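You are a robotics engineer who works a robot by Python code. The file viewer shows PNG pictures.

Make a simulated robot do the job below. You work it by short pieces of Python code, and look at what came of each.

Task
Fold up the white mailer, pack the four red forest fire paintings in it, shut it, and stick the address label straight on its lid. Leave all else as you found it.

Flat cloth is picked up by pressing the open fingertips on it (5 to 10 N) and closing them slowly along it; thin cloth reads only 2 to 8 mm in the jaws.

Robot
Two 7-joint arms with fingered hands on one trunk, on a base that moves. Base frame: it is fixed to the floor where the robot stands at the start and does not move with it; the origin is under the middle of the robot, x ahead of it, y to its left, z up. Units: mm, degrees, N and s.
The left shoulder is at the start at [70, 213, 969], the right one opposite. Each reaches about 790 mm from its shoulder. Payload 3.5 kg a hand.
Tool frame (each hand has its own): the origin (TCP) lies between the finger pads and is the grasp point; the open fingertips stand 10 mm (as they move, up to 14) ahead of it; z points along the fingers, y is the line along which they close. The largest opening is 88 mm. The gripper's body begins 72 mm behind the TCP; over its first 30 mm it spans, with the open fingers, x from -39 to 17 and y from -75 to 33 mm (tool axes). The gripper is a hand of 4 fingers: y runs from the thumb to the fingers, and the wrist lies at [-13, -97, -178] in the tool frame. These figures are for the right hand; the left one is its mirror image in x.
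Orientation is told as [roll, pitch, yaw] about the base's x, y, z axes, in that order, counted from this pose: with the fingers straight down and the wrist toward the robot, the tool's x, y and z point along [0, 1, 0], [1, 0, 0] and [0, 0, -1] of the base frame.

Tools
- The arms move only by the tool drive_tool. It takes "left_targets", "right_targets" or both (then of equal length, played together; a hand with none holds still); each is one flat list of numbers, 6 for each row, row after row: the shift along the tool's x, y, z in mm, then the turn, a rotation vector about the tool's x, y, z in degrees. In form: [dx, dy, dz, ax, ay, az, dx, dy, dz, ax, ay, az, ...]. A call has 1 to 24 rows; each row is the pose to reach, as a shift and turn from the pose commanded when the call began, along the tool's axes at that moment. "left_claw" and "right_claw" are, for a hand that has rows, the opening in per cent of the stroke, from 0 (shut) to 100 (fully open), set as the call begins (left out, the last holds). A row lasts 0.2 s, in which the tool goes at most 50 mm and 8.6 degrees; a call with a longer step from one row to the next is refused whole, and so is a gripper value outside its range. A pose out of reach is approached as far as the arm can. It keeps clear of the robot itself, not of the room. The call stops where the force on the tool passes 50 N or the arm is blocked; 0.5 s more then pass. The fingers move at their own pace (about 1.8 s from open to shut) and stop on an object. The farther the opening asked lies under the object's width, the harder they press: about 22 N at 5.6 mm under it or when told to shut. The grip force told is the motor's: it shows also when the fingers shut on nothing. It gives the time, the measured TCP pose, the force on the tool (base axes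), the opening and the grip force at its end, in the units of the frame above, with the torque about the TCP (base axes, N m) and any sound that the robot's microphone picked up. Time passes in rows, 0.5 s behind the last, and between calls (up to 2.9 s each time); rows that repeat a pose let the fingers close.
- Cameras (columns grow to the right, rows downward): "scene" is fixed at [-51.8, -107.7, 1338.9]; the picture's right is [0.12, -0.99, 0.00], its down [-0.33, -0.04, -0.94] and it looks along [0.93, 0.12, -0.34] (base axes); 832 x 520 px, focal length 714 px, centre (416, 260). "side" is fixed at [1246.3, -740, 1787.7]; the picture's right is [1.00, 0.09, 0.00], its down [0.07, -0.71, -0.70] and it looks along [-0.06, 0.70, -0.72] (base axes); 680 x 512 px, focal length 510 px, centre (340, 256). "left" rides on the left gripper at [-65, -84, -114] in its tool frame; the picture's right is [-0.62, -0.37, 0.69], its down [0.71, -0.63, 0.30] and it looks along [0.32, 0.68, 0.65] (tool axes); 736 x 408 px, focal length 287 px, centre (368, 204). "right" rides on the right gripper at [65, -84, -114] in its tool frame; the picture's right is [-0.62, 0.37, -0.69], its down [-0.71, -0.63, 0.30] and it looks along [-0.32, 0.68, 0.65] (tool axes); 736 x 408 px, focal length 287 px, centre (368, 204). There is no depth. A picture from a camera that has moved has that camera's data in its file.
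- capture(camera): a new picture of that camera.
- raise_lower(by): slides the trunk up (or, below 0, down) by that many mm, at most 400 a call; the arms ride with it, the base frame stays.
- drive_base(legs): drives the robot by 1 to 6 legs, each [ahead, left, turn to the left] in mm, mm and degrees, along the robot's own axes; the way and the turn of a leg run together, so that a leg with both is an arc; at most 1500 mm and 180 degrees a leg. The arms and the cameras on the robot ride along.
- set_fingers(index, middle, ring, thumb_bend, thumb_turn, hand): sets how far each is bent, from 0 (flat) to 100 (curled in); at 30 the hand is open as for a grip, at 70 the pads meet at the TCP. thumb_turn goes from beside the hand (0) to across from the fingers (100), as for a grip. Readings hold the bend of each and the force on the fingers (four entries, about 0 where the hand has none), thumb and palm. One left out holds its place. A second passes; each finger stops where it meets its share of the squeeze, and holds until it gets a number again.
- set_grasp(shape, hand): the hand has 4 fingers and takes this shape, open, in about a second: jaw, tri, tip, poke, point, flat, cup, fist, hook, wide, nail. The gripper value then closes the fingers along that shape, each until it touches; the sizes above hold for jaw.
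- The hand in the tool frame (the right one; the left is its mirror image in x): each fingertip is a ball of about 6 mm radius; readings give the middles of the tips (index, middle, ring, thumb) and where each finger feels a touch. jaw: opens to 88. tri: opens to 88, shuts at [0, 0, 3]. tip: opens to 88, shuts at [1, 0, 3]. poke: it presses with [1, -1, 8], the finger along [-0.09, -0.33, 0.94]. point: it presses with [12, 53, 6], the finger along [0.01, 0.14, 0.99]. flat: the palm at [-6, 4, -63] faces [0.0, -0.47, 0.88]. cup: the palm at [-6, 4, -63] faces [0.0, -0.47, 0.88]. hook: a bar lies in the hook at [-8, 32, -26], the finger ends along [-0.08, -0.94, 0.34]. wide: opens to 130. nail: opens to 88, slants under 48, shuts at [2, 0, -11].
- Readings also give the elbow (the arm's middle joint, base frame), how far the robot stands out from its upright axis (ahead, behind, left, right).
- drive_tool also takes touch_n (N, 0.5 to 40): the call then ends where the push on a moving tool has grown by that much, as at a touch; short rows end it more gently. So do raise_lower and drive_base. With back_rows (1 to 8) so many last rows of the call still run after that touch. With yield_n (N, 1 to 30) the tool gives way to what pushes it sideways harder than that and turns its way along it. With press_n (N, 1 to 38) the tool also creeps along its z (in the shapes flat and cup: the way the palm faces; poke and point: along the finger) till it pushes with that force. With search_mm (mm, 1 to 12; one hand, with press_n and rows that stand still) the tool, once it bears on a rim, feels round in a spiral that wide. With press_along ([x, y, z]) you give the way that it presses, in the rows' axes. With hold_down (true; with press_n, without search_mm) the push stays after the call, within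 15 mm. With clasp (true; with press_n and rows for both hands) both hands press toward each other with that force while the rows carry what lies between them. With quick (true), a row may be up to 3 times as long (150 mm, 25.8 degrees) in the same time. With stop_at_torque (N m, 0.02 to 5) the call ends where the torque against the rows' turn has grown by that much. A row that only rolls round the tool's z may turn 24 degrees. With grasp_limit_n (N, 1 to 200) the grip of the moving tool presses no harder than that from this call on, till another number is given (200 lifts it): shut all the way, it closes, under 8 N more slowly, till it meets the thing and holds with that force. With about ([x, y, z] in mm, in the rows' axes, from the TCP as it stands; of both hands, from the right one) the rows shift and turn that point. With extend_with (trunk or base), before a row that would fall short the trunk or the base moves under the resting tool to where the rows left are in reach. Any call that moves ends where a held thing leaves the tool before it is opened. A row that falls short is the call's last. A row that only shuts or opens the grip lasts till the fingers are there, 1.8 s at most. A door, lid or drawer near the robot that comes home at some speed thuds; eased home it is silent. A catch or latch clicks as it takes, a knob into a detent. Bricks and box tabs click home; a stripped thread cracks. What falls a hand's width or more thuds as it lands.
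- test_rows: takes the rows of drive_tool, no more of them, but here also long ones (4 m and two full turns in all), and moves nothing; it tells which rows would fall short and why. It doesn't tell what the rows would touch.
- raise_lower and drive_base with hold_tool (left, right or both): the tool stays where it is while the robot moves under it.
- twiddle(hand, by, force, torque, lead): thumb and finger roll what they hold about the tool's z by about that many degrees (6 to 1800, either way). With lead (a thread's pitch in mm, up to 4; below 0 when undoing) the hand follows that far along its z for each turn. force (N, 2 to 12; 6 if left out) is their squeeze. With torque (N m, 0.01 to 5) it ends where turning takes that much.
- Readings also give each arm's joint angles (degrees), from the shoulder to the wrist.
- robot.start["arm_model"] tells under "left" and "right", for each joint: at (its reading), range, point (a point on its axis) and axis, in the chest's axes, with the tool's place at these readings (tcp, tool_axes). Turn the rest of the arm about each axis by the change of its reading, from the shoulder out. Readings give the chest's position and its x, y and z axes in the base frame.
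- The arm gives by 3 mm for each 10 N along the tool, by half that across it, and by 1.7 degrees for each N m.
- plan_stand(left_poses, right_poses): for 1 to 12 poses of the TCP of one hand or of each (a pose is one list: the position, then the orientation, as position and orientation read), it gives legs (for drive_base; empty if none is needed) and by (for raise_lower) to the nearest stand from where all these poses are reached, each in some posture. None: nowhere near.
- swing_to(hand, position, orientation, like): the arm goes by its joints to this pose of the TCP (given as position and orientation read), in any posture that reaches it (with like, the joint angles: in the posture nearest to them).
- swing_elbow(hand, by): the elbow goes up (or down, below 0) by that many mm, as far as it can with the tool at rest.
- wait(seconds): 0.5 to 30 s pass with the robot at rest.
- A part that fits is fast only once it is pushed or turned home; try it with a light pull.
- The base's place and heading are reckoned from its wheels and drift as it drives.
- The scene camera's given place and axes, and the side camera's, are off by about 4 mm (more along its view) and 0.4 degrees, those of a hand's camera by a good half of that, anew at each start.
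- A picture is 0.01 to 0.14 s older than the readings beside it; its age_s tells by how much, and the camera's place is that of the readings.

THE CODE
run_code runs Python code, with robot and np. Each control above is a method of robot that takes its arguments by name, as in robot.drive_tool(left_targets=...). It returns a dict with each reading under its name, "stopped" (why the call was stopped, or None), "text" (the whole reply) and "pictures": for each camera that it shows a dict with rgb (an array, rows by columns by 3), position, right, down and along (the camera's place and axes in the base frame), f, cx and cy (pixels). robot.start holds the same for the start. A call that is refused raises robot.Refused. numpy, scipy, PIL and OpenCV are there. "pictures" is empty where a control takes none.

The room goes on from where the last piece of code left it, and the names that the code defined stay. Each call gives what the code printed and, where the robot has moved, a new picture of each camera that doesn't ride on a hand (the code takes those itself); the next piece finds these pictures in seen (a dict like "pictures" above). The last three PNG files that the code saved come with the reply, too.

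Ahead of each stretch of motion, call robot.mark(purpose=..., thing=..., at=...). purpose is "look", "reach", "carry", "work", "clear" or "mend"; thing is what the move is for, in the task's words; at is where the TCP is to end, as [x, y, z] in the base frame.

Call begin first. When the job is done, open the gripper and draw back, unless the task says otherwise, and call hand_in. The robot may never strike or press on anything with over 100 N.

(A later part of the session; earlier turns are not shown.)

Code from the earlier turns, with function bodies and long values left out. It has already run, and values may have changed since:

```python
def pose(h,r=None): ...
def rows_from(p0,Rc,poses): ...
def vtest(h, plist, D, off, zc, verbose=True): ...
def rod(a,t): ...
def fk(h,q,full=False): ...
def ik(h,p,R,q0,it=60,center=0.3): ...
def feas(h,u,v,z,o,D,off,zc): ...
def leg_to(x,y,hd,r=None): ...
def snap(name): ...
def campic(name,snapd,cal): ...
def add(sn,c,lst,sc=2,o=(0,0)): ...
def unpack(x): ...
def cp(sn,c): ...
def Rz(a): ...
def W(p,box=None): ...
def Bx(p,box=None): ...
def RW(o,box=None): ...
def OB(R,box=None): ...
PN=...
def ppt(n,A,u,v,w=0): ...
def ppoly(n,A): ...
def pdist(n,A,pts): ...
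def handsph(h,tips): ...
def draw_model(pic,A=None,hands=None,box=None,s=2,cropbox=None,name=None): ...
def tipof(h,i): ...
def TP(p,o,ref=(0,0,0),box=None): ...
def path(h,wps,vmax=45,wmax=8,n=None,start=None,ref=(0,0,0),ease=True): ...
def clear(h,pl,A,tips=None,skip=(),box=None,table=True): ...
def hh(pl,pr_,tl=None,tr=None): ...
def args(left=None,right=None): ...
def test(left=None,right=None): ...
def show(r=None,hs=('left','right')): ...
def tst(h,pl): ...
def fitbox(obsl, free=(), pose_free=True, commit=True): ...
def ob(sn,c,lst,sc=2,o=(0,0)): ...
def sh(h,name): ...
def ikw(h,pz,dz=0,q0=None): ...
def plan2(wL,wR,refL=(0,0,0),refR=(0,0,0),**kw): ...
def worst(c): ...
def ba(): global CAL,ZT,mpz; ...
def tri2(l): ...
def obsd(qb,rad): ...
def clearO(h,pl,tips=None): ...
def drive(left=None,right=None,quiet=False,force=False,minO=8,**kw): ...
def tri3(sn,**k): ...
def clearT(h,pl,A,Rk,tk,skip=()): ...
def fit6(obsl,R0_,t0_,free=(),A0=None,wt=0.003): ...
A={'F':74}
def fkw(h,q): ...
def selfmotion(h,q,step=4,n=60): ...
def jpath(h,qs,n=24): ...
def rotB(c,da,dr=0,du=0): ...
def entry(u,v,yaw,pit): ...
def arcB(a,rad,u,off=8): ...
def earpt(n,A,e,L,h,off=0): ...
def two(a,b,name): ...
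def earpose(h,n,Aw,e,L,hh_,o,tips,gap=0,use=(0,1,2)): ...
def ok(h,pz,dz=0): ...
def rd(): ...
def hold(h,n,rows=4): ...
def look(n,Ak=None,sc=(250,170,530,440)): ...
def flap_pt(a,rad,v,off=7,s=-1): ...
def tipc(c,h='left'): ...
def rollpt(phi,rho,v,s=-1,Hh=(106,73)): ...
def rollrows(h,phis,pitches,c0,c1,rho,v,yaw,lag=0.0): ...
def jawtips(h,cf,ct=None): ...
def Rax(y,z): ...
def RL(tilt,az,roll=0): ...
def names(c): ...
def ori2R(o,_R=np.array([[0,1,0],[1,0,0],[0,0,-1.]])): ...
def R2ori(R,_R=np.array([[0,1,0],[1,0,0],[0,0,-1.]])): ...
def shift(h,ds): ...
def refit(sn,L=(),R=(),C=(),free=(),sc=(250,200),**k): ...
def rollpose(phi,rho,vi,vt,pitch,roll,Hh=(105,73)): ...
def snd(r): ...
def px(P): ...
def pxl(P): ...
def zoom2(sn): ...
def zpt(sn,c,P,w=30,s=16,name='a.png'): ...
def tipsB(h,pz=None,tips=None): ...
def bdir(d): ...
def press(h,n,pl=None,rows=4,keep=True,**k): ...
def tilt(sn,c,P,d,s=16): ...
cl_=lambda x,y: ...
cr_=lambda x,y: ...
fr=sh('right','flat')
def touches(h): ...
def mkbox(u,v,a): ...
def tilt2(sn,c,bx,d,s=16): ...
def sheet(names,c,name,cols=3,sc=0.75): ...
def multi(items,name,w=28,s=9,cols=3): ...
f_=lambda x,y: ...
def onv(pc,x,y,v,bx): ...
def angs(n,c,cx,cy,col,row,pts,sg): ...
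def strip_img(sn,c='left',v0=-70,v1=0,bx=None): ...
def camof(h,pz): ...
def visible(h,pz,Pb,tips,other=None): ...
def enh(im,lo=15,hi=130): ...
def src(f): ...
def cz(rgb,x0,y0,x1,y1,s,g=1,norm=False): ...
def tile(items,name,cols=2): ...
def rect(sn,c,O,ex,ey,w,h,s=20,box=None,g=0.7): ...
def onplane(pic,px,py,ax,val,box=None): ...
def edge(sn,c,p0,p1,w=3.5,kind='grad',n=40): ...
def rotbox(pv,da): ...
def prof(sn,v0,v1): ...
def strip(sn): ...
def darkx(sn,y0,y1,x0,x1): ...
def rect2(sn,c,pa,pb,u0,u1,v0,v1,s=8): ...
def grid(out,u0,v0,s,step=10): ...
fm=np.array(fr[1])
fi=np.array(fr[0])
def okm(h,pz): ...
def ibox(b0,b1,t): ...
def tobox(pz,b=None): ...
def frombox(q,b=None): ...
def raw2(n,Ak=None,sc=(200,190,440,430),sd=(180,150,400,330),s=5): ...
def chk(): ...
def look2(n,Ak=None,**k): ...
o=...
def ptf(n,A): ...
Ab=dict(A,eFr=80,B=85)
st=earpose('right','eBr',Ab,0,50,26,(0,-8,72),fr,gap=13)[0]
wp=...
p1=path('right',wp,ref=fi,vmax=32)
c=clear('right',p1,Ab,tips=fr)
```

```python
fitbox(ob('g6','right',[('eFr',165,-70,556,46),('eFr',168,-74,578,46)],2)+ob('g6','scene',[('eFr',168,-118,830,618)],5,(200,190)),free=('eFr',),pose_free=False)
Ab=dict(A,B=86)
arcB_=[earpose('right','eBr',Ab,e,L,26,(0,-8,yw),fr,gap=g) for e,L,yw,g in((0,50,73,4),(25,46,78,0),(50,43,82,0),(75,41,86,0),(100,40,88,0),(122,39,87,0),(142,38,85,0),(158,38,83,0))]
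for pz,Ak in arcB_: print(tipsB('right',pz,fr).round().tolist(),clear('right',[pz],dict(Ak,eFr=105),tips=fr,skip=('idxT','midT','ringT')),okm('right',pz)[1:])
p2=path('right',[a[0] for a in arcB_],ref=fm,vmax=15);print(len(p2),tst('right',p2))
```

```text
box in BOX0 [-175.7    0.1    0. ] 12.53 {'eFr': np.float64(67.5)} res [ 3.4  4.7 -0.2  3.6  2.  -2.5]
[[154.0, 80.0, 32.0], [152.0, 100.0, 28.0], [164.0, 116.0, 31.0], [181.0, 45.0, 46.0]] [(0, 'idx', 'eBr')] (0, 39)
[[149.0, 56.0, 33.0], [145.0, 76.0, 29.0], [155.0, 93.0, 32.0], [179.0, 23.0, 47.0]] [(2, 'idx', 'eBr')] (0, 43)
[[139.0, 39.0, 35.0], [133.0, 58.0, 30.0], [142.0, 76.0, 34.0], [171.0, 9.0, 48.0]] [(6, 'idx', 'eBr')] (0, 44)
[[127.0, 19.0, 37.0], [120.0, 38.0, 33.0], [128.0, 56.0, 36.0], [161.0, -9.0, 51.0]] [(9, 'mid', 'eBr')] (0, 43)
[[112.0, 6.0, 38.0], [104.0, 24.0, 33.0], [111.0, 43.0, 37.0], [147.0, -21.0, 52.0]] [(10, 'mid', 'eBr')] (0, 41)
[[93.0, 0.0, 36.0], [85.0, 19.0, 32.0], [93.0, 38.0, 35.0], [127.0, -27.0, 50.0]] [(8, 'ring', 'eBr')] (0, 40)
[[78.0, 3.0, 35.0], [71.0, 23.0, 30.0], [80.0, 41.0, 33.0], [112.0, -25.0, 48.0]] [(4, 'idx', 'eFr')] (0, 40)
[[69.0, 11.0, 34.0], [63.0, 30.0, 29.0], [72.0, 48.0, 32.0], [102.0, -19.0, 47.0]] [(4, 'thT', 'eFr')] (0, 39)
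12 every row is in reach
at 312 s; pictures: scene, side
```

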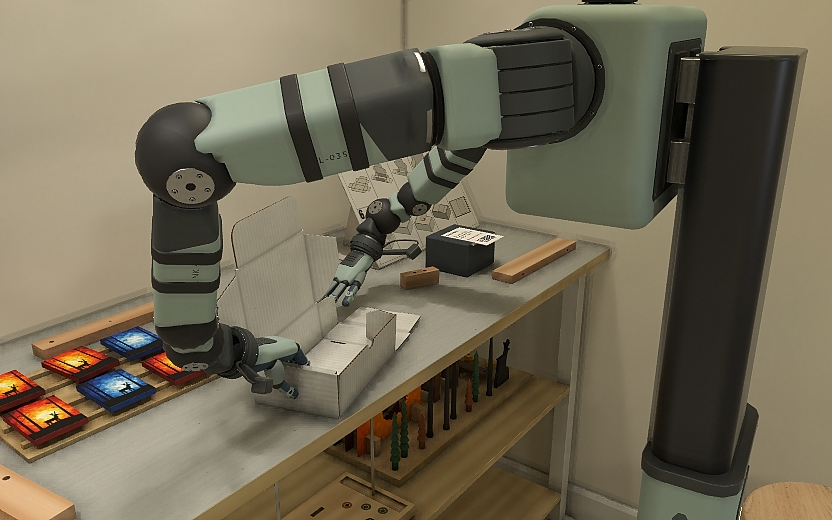

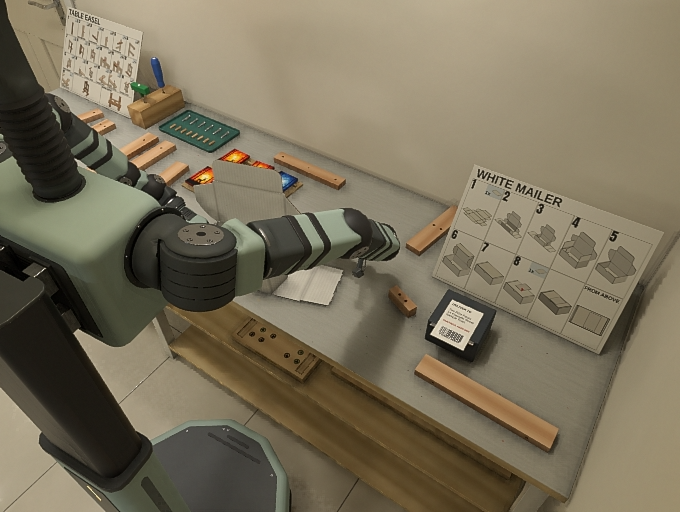

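```python
arcB_=[earpose('right','eBr',Ab,e,L,26,(0,-8,yw),fr,gap=g) for e,L,yw,g in((0,50,73,4),(25,46,78,0),(50,43,82,0),(75,41,86,0),(100,40,88,0),(120,39,87,0),(136,38,86,0))]
p2=path('right',[a[0] for a in arcB_],ref=fm,vmax=16);print(len(p2),tst('right',p2))
robot.mark(purpose='work',thing='fold the back right ear in',at=p2[-1][0].tolist())
r=drive(right=p2);show(hs=('left',))
look2('g7',dict(arcB_[-1][1],eFr=80))
```

```text
10 every row is in reach
t 314.7 stopped None {}
right tcp [162.2   4.3   2.1] ori [-0.  -8.3 86.2] F [ 0.4 -0.4  0.4] w 0.0 ff [0.0, 0.0, 0.9, 0.1, 0.3, 0.0] 
   idx [83.9 -0.2 35.5] th [118.7 -26.7  48.9] q [  84   18   18   67  -29  -33 -101]
{'left_still pressing with': 12, 'left_touch': [[-5.1, 13.9, 2.6], [8.4, 11.8, 1.5], [22.3, 11.3, -1.9], [-0.2, 2.9, 1.9]], 'right_touch': [None, None, [-30.2, 87.7, -19.5], None], "right joints allow a turn about the tool's z of": [200.0, -140.0], 'stops so far': 1}
t 314.7 stopped None {}
left tcp [-111.4   -3.1   33.1] ori [ -3.3 -18.3 -99.3] F [-0.1 -0.  11. ] w 12.4 ff [14.7, 4.0, 2.2, 0.0, 20.5, 0.2] 
   idx [-95.8 -10.5  36.5] th [-111.4   -2.7   32.1] q [  84   41   32   85  -18  -36 -117]
{'left_still pressing with': 12, 'left_touch': [[-5.1, 13.9, 2.6], [8.4, 11.8, 1.5], [22.3, 11.3, -1.9], [-0.2, 2.9, 1.9]], 'right_touch': [None, None, [-30.2, 87.7, -19.5], None], "right joints allow a turn about the tool's z of": [200.0, -140.0], 'stops so far': 1}
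at 315 s; pictures: scene, side, a.png, c.png, b.png
```

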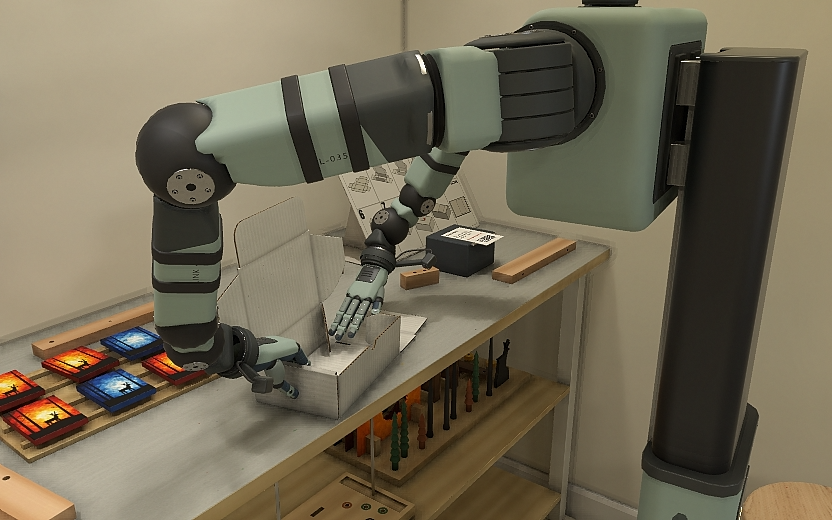

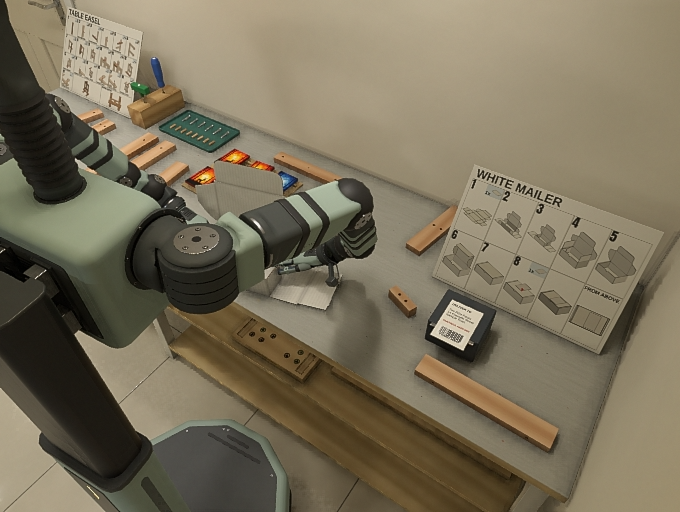

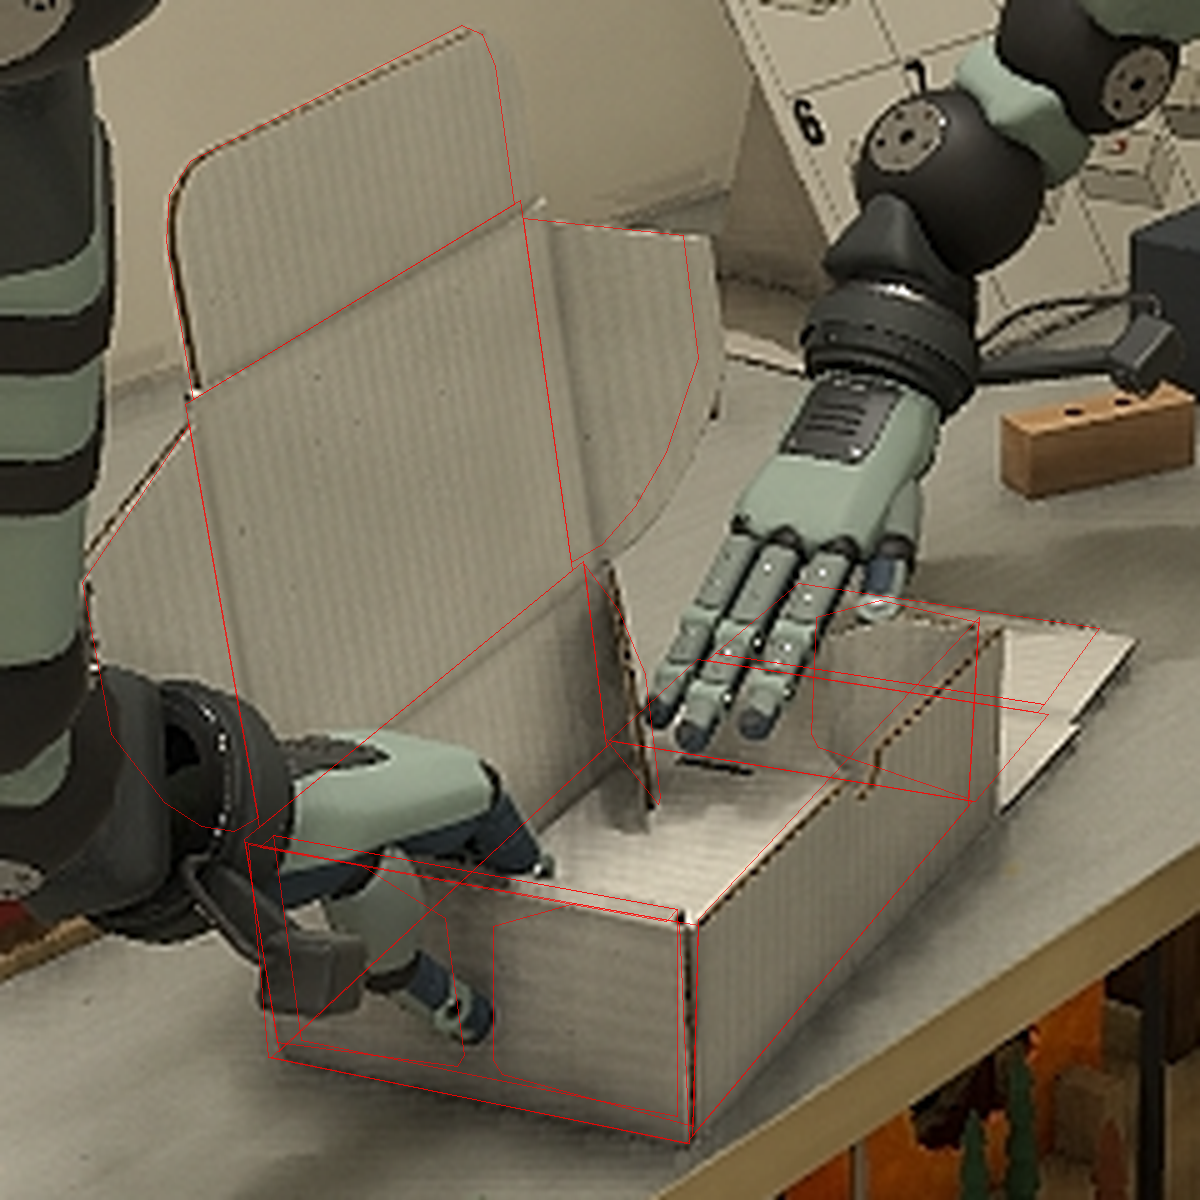

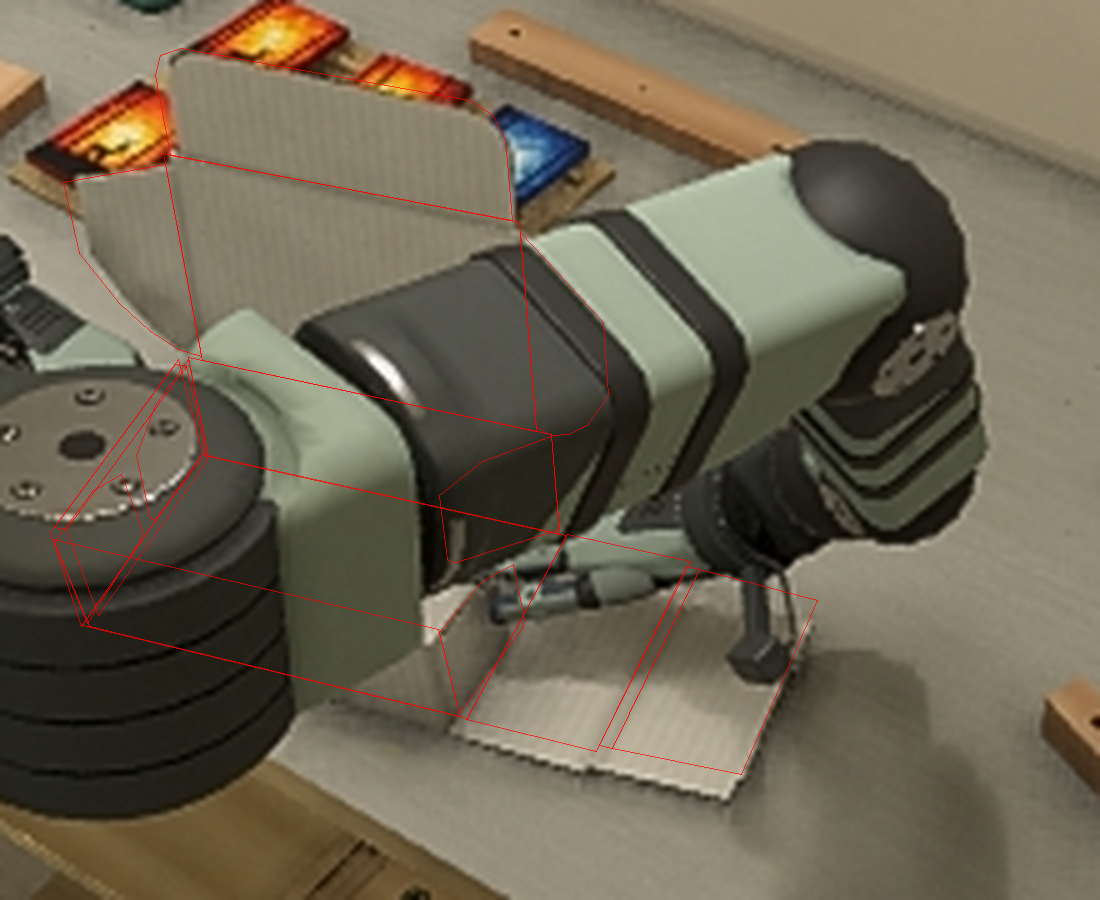

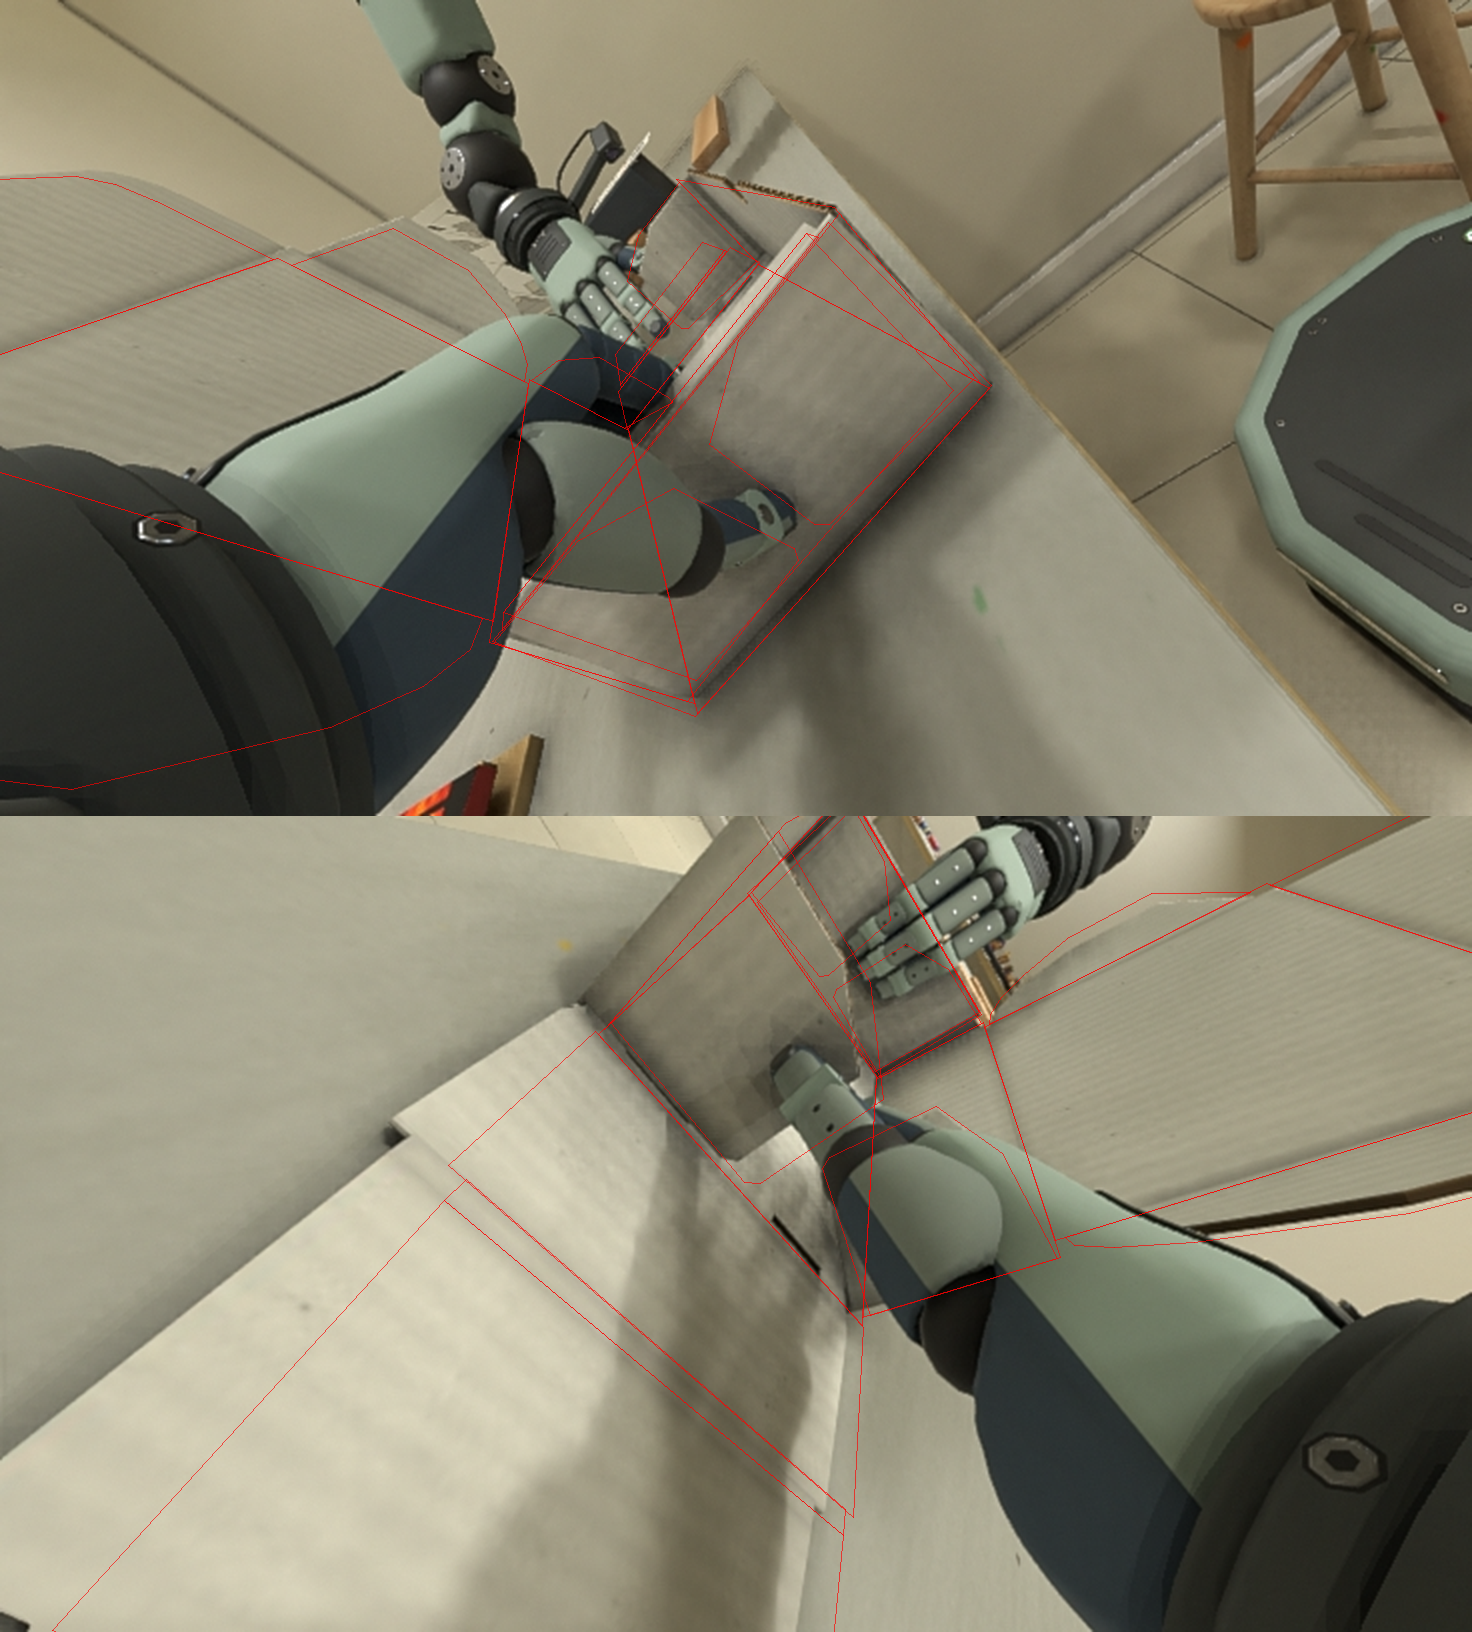

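```python
A['eBr']=148;A['eFr']=85
o=ob('g7','scene',[('ol',-109,68,280,1056),('ol',-109,-68,693,1147),('ir',252.3,-61,1139,640),('lid',-97,266,192,397),('lid',97,266,544,203),('wr',158,238,711,238),('F',-105,-137,690,930),('F',105,-137,1002,628),('B',105,136,608,562),('eBr',168,74,652,808)],5,(200,190))
o+=ob('g7','side',[('ir',252.3,-61,729,798)],5,(180,150))
o+=ob('g7','right',[('or',178.7,-68,393,302),('or',109,-68,574,188),('eFr',168,-74,738,344),('eFr',168,-118,858,256)],2)
fitbox(o,free=('F','B','wr','lid','eFr','eBr','tilt'))
wp=[TP((115,-2,35),(0,-9,86),fm),TP((170,-8,40),(0,-11,80),fm)]
p1=path('right',wp,ref=fm,vmax=32);print(len(p1),tipsB('right'),clear('right',p1,dict(A,eFr=68,eBr=75),tips=fr))
robot.mark(purpose='clear',thing='right ears of the white mailer',at=p1[-1][0].tolist())
r=drive(right=p1)
look2('g8',dict(A,eFr=68,eBr=72))
```

```text
box in BOX0 [-173.2   -4.5    0. ] 10.22 {'F': np.float64(85.8), 'B': np.float64(83.7), 'wr': np.float64(28.7), 'lid': np.float64(0.5), 'eFr': np.float64(83.0), 'eBr': np.float64(144.7), 'tilt': np.float64(0.7)} res [ 0.2 -1.4 -0.2 -0.5 -0.3  0.2 -0.1 -0.   0.2  0.1 -0.1  0.5  1.4 -2.   0.  -0.2  0.6  0.5 -0.1 -0.9  0.1  0.4  0.9 -0.6 -1.5  0.2  0.4 -0.1 -0.2
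  0.3]
5 [[ 82.2   8.2  35.5]
 [ 74.4  27.1  30.8]
 [ 82.5  44.7  32.5]
 [118.1 -16.9  48.9]] [(-7, 'mid', 'eBr'), (-5, 'idx', 'eFr'), (-2, 'midT', 'eFr'), (19, 'midT', 'eFr'), (29, 'midT', 'or')]
t 316.8 stopped None {}
right tcp [249.9 -31.1   9.3] ori [ -0.  -10.6  80.2] F [-0.3  0.1 -0.4] w 0.0 ff [0.0, 0.0, 0.0, 0.0, 0.0, 0.0] 
   idx [173.  -27.9  44.4] th [205.3 -57.7  57.7] q [  86   32   12   76  -36  -31 -105]
{'left_still pressing with': 12, 'left_touch': [[-4.5, 14.2, 2.3], [9.3, 11.9, 1.4], [22.0, 11.5, -2.3], [0.8, 2.5, 2.7]], "right joints allow a turn about the tool's z of": [320.0, -120.0], 'stops so far': 1}
at 317 s; pictures: scene, side, a.png, c.png, b.png
```

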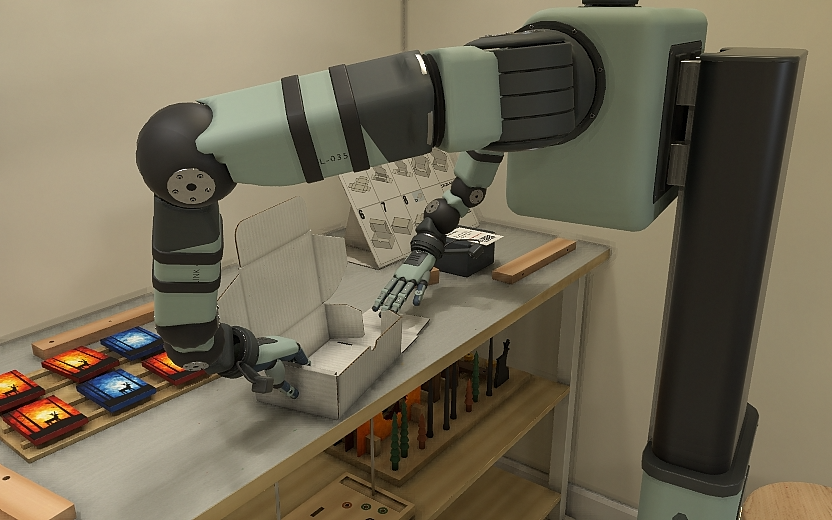

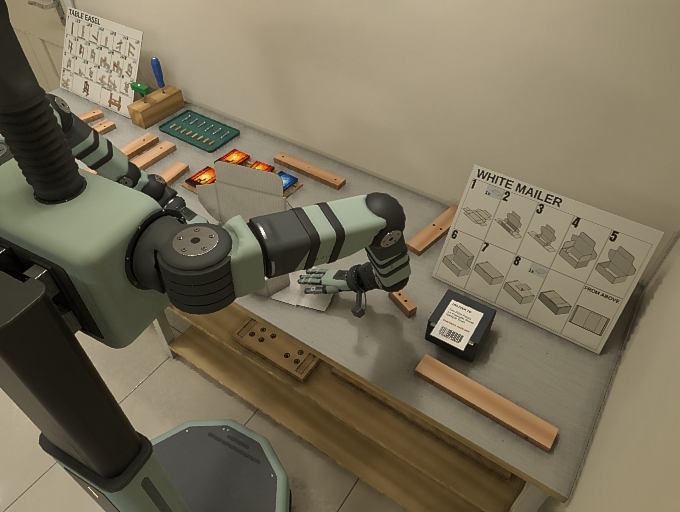

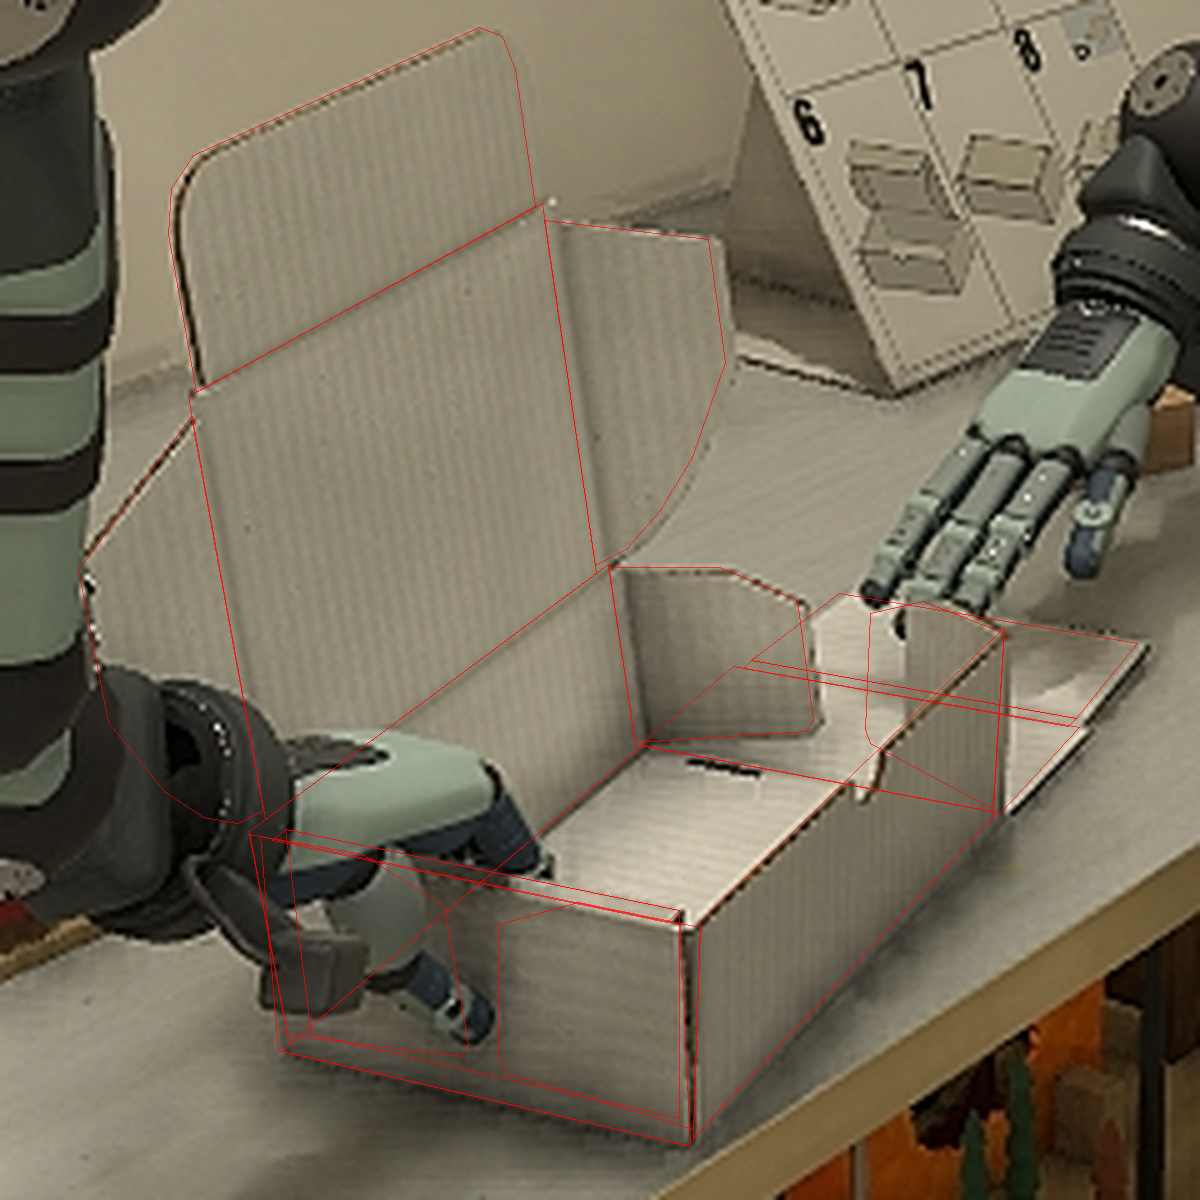

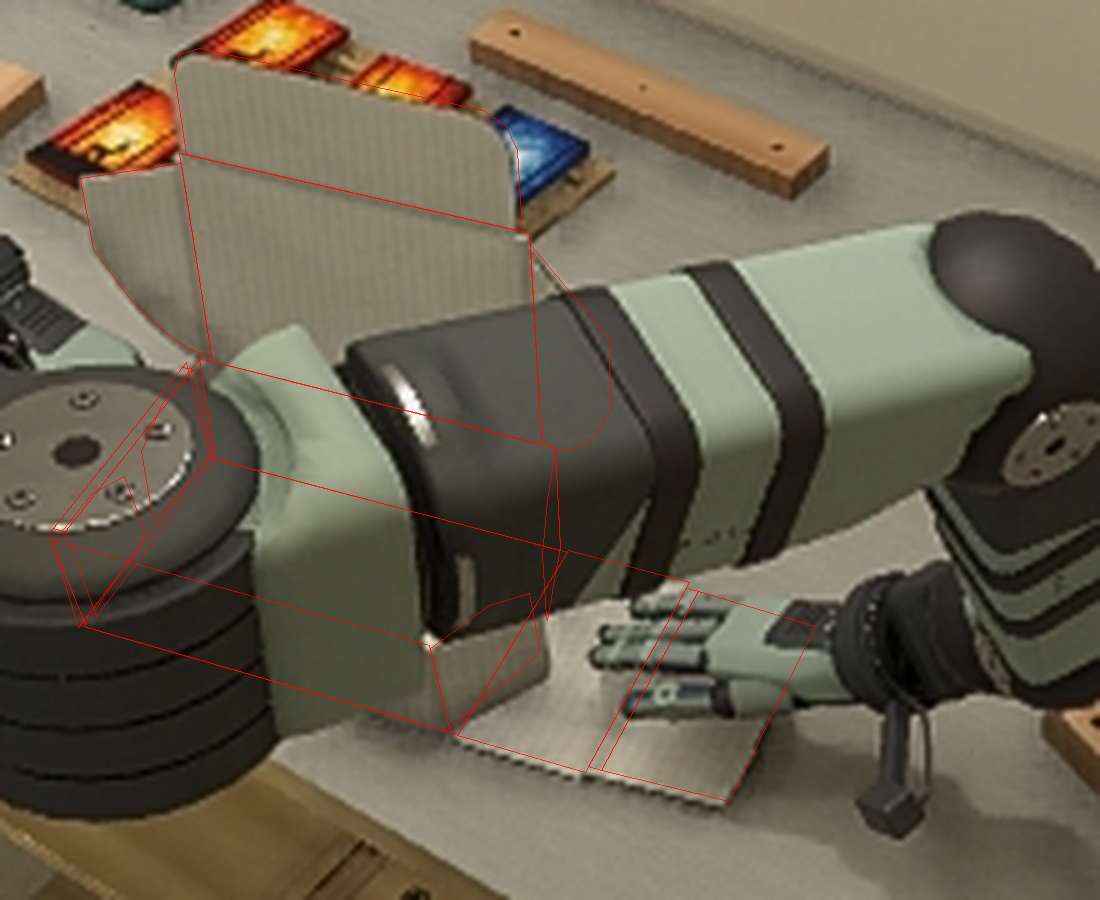

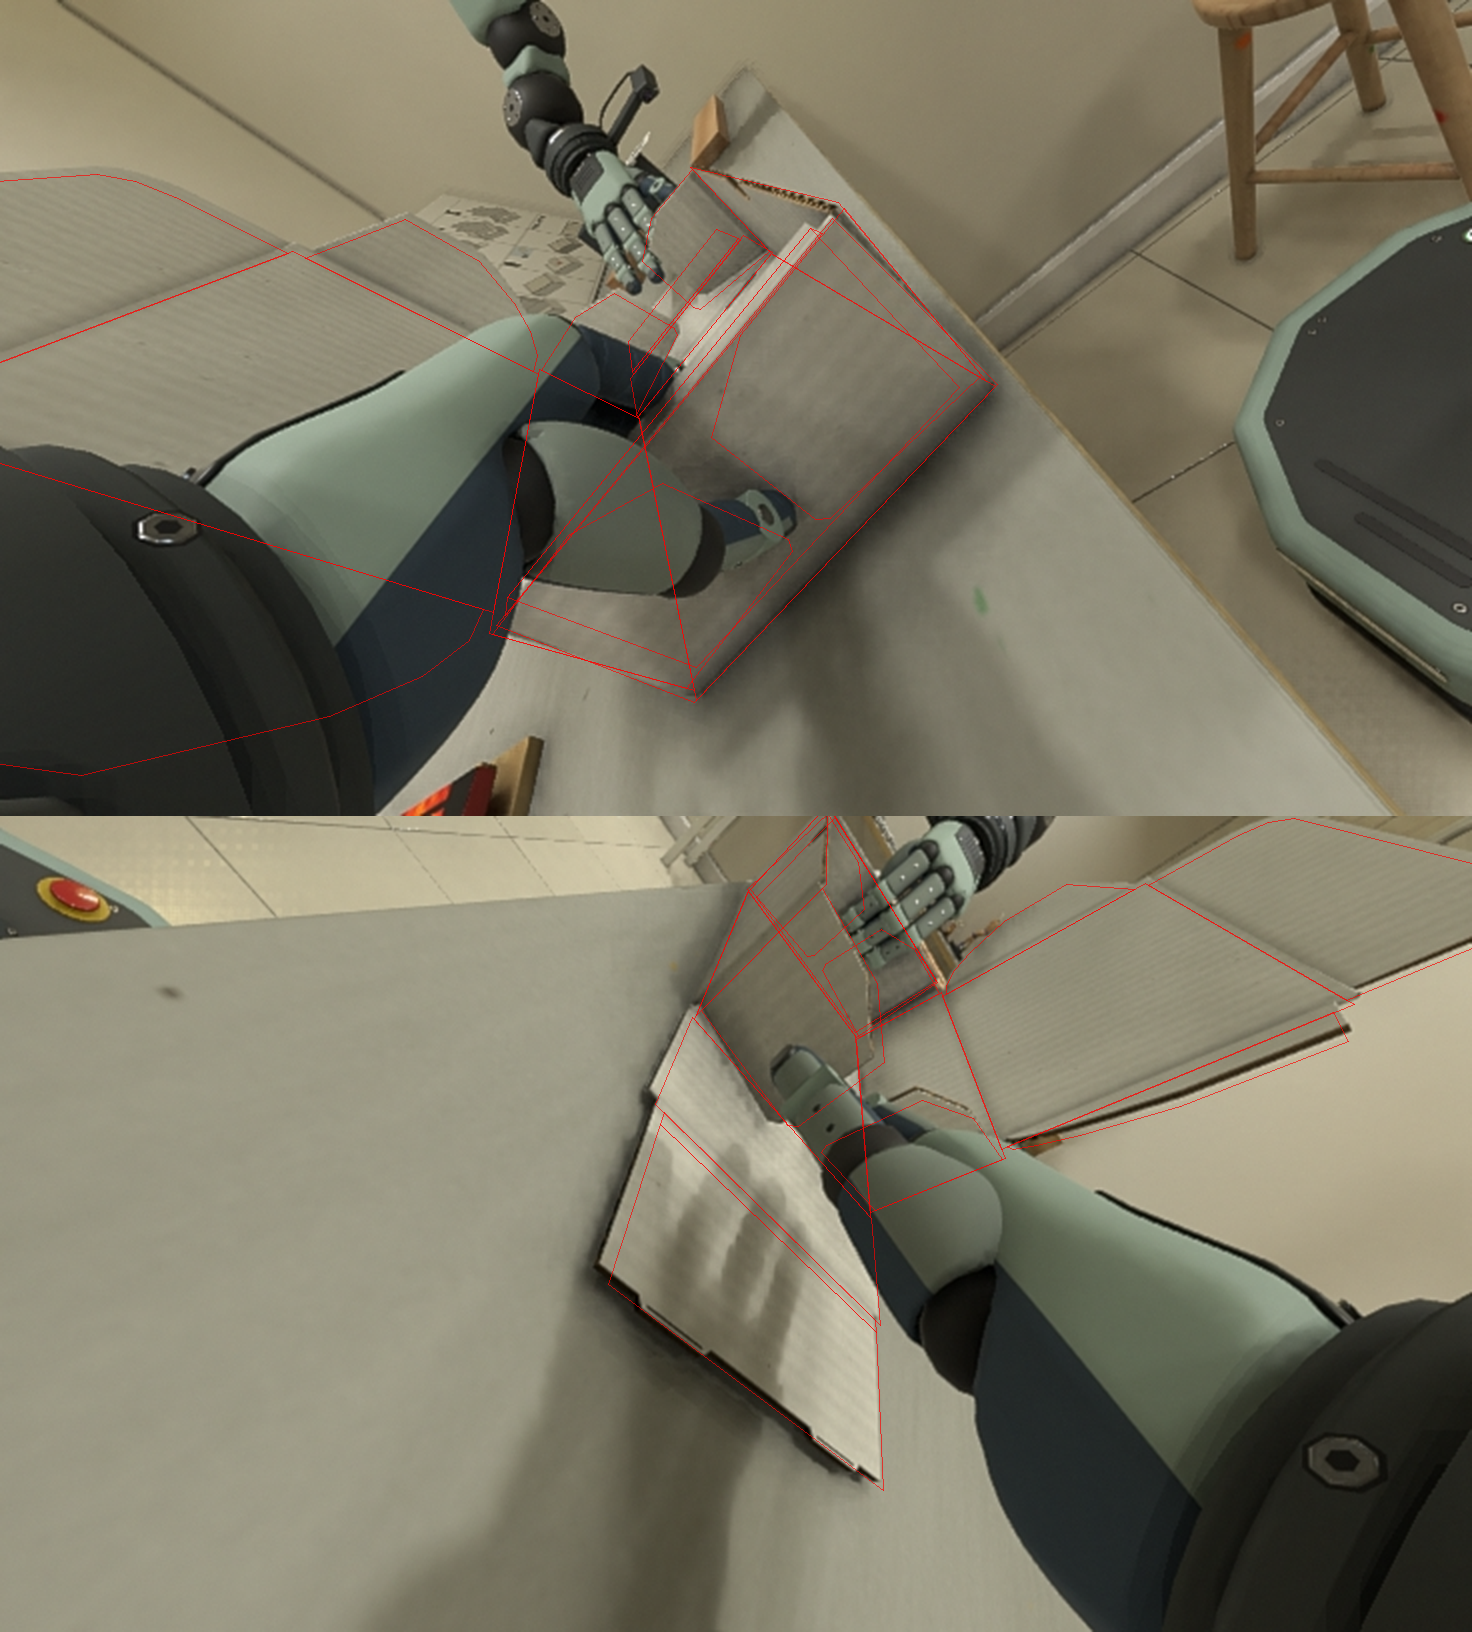

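```python
A['eBr']=70;A['eFr']=60
o=ob('g8','scene',[('ol',-109,68,280,1056),('ol',-109,-68,693,1147),('ir',252.3,-61,1149,646),('lid',-97,266,196,397),('lid',97,266,553,203),('wr',158,238,721,240),('F',-105,-137,690,930),('F',105,-137,1008,630),('B',105,136,616,564),('eBr',168,74,823,720),('eBr',168,118,806,604),('eFr',168,-118,906,610)],5,(200,190))
o+=ob('g8','side',[('ir',252.3,-61,727,803),('eFr',168,-74,548,670)],5,(180,150))
o+=ob('g8','right',[('or',178.7,-68,650,274),('or',109,-68,692,192),('ir',252.3,-61,597,448),('ir',252.3,61,880,664),('eFr',168,-118,872,240)],2)
fitbox(o,free=('F','B','wr','lid','eFr','eBr','tilt'))
for n in('eFr','eBr'):print(n,ppoly(n,A).round(1).tolist())
print(ppoly('wr',A).round(1).tolist());show();print(tipsB('left'))
```

```text
box in BOX0 [-174.2   -6.8    0. ] 9.53 {'F': np.float64(86.2), 'B': np.float64(83.6), 'wr': np.float64(28.5), 'lid': np.float64(1.0), 'eFr': np.float64(55.8), 'eBr': np.float64(70.1), 'tilt': np.float64(0.7)} res [ 0.4 -1.1 -0.5  0.4 -0.1 -0.2 -0.3  0.2  0.3  0.3 -0.1  0.5  0.8 -1.2 -0.2  0.1  0.5  0.5 -0.2  0.2 -0.1 -0.4  0.2 -0.2 -1.1  0.7  0.2 -0.8  0.4
 -0.3 -0.8 -0.4  0.8 -0.1 -0.6  0.5  0.   0.3]
eFr [[104.9, -67.2, 6.8], [138.6, -17.7, 10.5], [140.3, -15.5, 14.7], [139.7, -18.4, 58.6], [125.5, -39.9, 71.0], [104.1, -71.5, 71.6]]
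eBr [[104.9, 67.3, 6.8], [125.3, 11.3, 13.4], [126.3, 8.9, 17.7], [125.7, 13.9, 61.4], [117.0, 38.8, 72.5], [104.1, 74.6, 71.3]]
[[96.0, 75.0, 75.2], [107.4, 69.0, 78.0], [120.5, 62.8, 87.8], [133.5, 57.1, 103.6], [148.9, 51.3, 133.4], [148.3, 55.5, 177.2], [94.5, 86.6, 195.7]]
t 316.8 stopped None {}
left tcp [-111.    -1.    32.3] ori [ -3.4 -18.2 -96.4] F [ 0.4 -1.5 12.3] w 12.6 ff [14.2, 4.1, 2.3, 0.0, 20.5, 0.1] 
   idx [-95.   -8.5  35.7] th [-110.9   -0.7   31.3] q [  83   41   32   85  -18  -36 -117]
right tcp [251.6 -26.    9.3] ori [  0.  -10.6  80.9] F [-0.3  0.1 -0.4] w 0.0 ff [0.0, 0.0, 0.0, 0.0, 0.0, 0.0] 
   idx [174.8 -23.7  44.4] th [207.4 -53.1  57.7] q [  86   32   12   76  -36  -31 -105]
{'left_still pressing with': 12, 'left_touch': [[-4.5, 14.2, 2.3], [9.3, 11.9, 1.4], [22.0, 11.5, -2.3], [0.8, 2.5, 2.7]], "right joints allow a turn about the tool's z of": [320.0, -120.0], 'stops so far': 1}
[[ -95.    -8.5   35.7]
 [ -94.1    6.1   34.8]
 [ -94.4   19.7   36.5]
 [-110.9   -0.7   31.3]]
at 317 s; pictures: none, as the robot has not moved
```

```python
frg=np.array(fr[2])
def wingpt(a,d,l,off,s=1,Ak=None):
    n='wr' if s>0 else 'wl';return ppt(n,dict(Ak or A,**{n:a}),s*(97+d),l,off)
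w0=wingpt(28,43,194,17);w1=wingpt(28,43,194,7);w2=wingpt(8,43,194,7);w3=wingpt(-12,43,194,7);print(w0,w1,w2,w3)
oE=(0,-9,84);oW=(0,-14,58)
pa=path('right',[TP((152,-30,36),oE,fm),TP((128,-31,34),oE,fm),TP((106,-31,33),oE,fm)],ref=fm,vmax=22)
pb=path('right',[TP((150,-33,42),oE,fm),TP((168,-10,90),(0,-12,72),fm),TP(w0+[6,-14,-3],oW,frg),TP(w1,oW,frg)],ref=fm,vmax=36,start=pa[-1])
pc_=path('right',[TP(w2,oW,frg),TP(w3,oW,frg)],ref=frg,vmax=12,start=pb[-1],ease=False)
print(len(pa),len(pb),len(pc_))
print(clear('right',pa,A,tips=fr),clear('right',pb,dict(A,eFr=70),tips=fr),clear('right',pc_[-1:],dict(A,eFr=70,wr=-12),tips=fr,skip=('ringT',)))
print(tst('right',pa+pb+pc_),okm('right',pc_[-1]))
pd=path('right',[TP(w3+[25,-35,-5],oW,frg),TP((262,5,85),(0,-16,60),fm),TP((284,-22,45),(0,-17,60),fm)],ref=fm,vmax=45,start=pc_[-1]);print(len(pd),min(clearO('right',pd)),okm('right',pd[-1]))
for yw in(40,50,60):
    pz=TP((280,-25,14),(0,-17,yw),fm);print(yw,clearO('right',[pz]),okm('right',pz),tipsB('right',pz,fr).round().tolist())
```

```text
[125.3  45.2 133.7] [130.   54.  132.9] [136.9  67.4 131.7] [138.8  82.4 130.3]
5 7 3
[(19, 'midT', 'eFr'), (11, 'midT', 'eFr'), (-2, 'midT', 'eFr'), (-6, 'mid', 'eFr'), (-7, 'ring', 'eFr')] [(2, 'midT', 'eFr'), (26, 'midT', 'eFr'), (37, 'midT', 'eFr'), (48, 'midT', 'eFr'), (28, 'ringT', 'wr'), (16, 'ringT', 'wr'), (0, 'ringT', 'wr')] [(7, 'ring', 'wr')]
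every row is in reach ([102, 31, 12, 99, -33, -4, -91], 0, 45)
7 (25, 'ring0', 'disp') ([78, 53, 17, 75, -45, -31, -104], 0, 39)
40 [(78, 'ring0', 'bar2')] ([69, 56, 23, 87, -46, -8, -106], 0, 38) [[272.0, -44.0, 17.0], [280.0, -25.0, 14.0], [299.0, -18.0, 16.0], [277.0, -89.0, 25.0]]
50 [(48, 'ring0', 'disp')] ([70, 54, 23, 78, -45, -20, -105], 0, 39) [[275.0, -45.0, 17.0], [280.0, -25.0, 14.0], [298.0, -15.0, 16.0], [288.0, -89.0, 25.0]]
60 [(17, 'ring0', 'disp')] ([68, 51, 24, 67, -46, -32, -103], 0, 38) [[279.0, -46.0, 17.0], [280.0, -25.0, 14.0], [296.0, -12.0, 16.0], [299.0, -86.0, 25.0]]
at 317 s; pictures: scene, side
```

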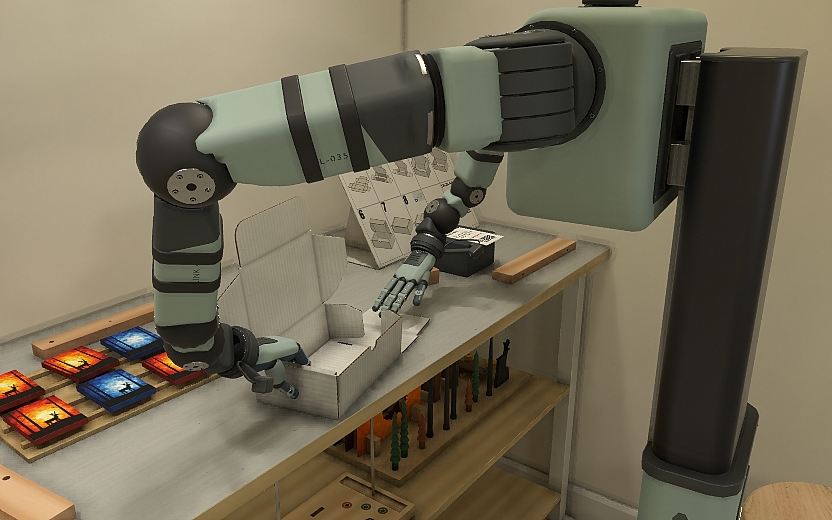

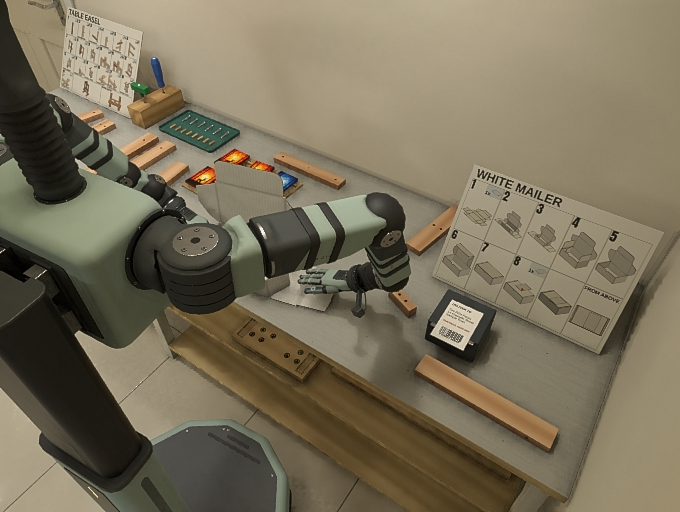

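```python
robot.mark(purpose='work',thing='front right ear in and lid wing back, clear of the side flap',at=pc_[-1][0].tolist())
r=drive(right=pa+pb+pc_)
snap('g9')
pd=path('right',[TP(w3+[25,-35,-5],oW,frg),TP((258,-5,85),(0,-16,52),fm),TP((282,-40,45),(0,-17,48),fm)],ref=fm,vmax=45);print(len(pd),min(clearO('right',pd)))
robot.mark(purpose='reach',thing='right side flap of the white mailer',at=pd[-1][0].tolist())
r=drive(right=pd)
look2('g10',dict(A,eFr=68,wr=4))
draw_model(cp('g9','scene'),dict(A,eFr=68,wr=-12),s=5,cropbox=(200,190,440,430),name='c.png')
```

```text
t 320.3 stopped None {}
right tcp [187.3  18.8  91.6] ori [  0.2 -14.2  58.1] F [-0.7 -0.9 -0.2] w 0.0 ff [0.0, 0.0, 1.3, 0.0, 0.1, 0.1] 
   idx [119.3  49.5 131.4] th [138.7   9.4 142.5] q [102  33  15 100 -30  -5 -93]
{'left_still pressing with': 12, 'left_touch': [[-5.1, 13.9, 1.5], [7.7, 12.8, 1.4], [22.9, 11.3, -2.5], [-0.5, 3.1, 2.7]], 'right_touch': [None, None, [-29.9, 87.6, -19.5], None], "right joints allow a turn about the tool's z of": [310.0, -140.0], 'stops so far': 1}
7 (67, 'ring0', 'disp')
t 322.3 stopped None {}
right tcp [ 336.4 -100.6    2.4] ori [ -0.3 -17.   47.9] F [ 0.6 -0.2 -0.3] w 0.0 ff [0.0, 0.1, 0.0, 0.0, 0.1, 0.0] 
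   idx [276.4 -59.9  45.7] th [ 288.6 -103.2   54.7] q [  81   56   10   89  -49  -14 -106]
{'left_still pressing with': 12, 'left_touch': [[-5.5, 13.7, 1.8], [8.7, 11.4, 0.9], [22.7, 11.6, -2.1], [-0.2, 3.1, 1.5]], "right joints allow a turn about the tool's z of": [100.0, -140.0], 'stops so far': 1}
at 322 s; pictures: scene, side, a.png, b.png, c.png
```

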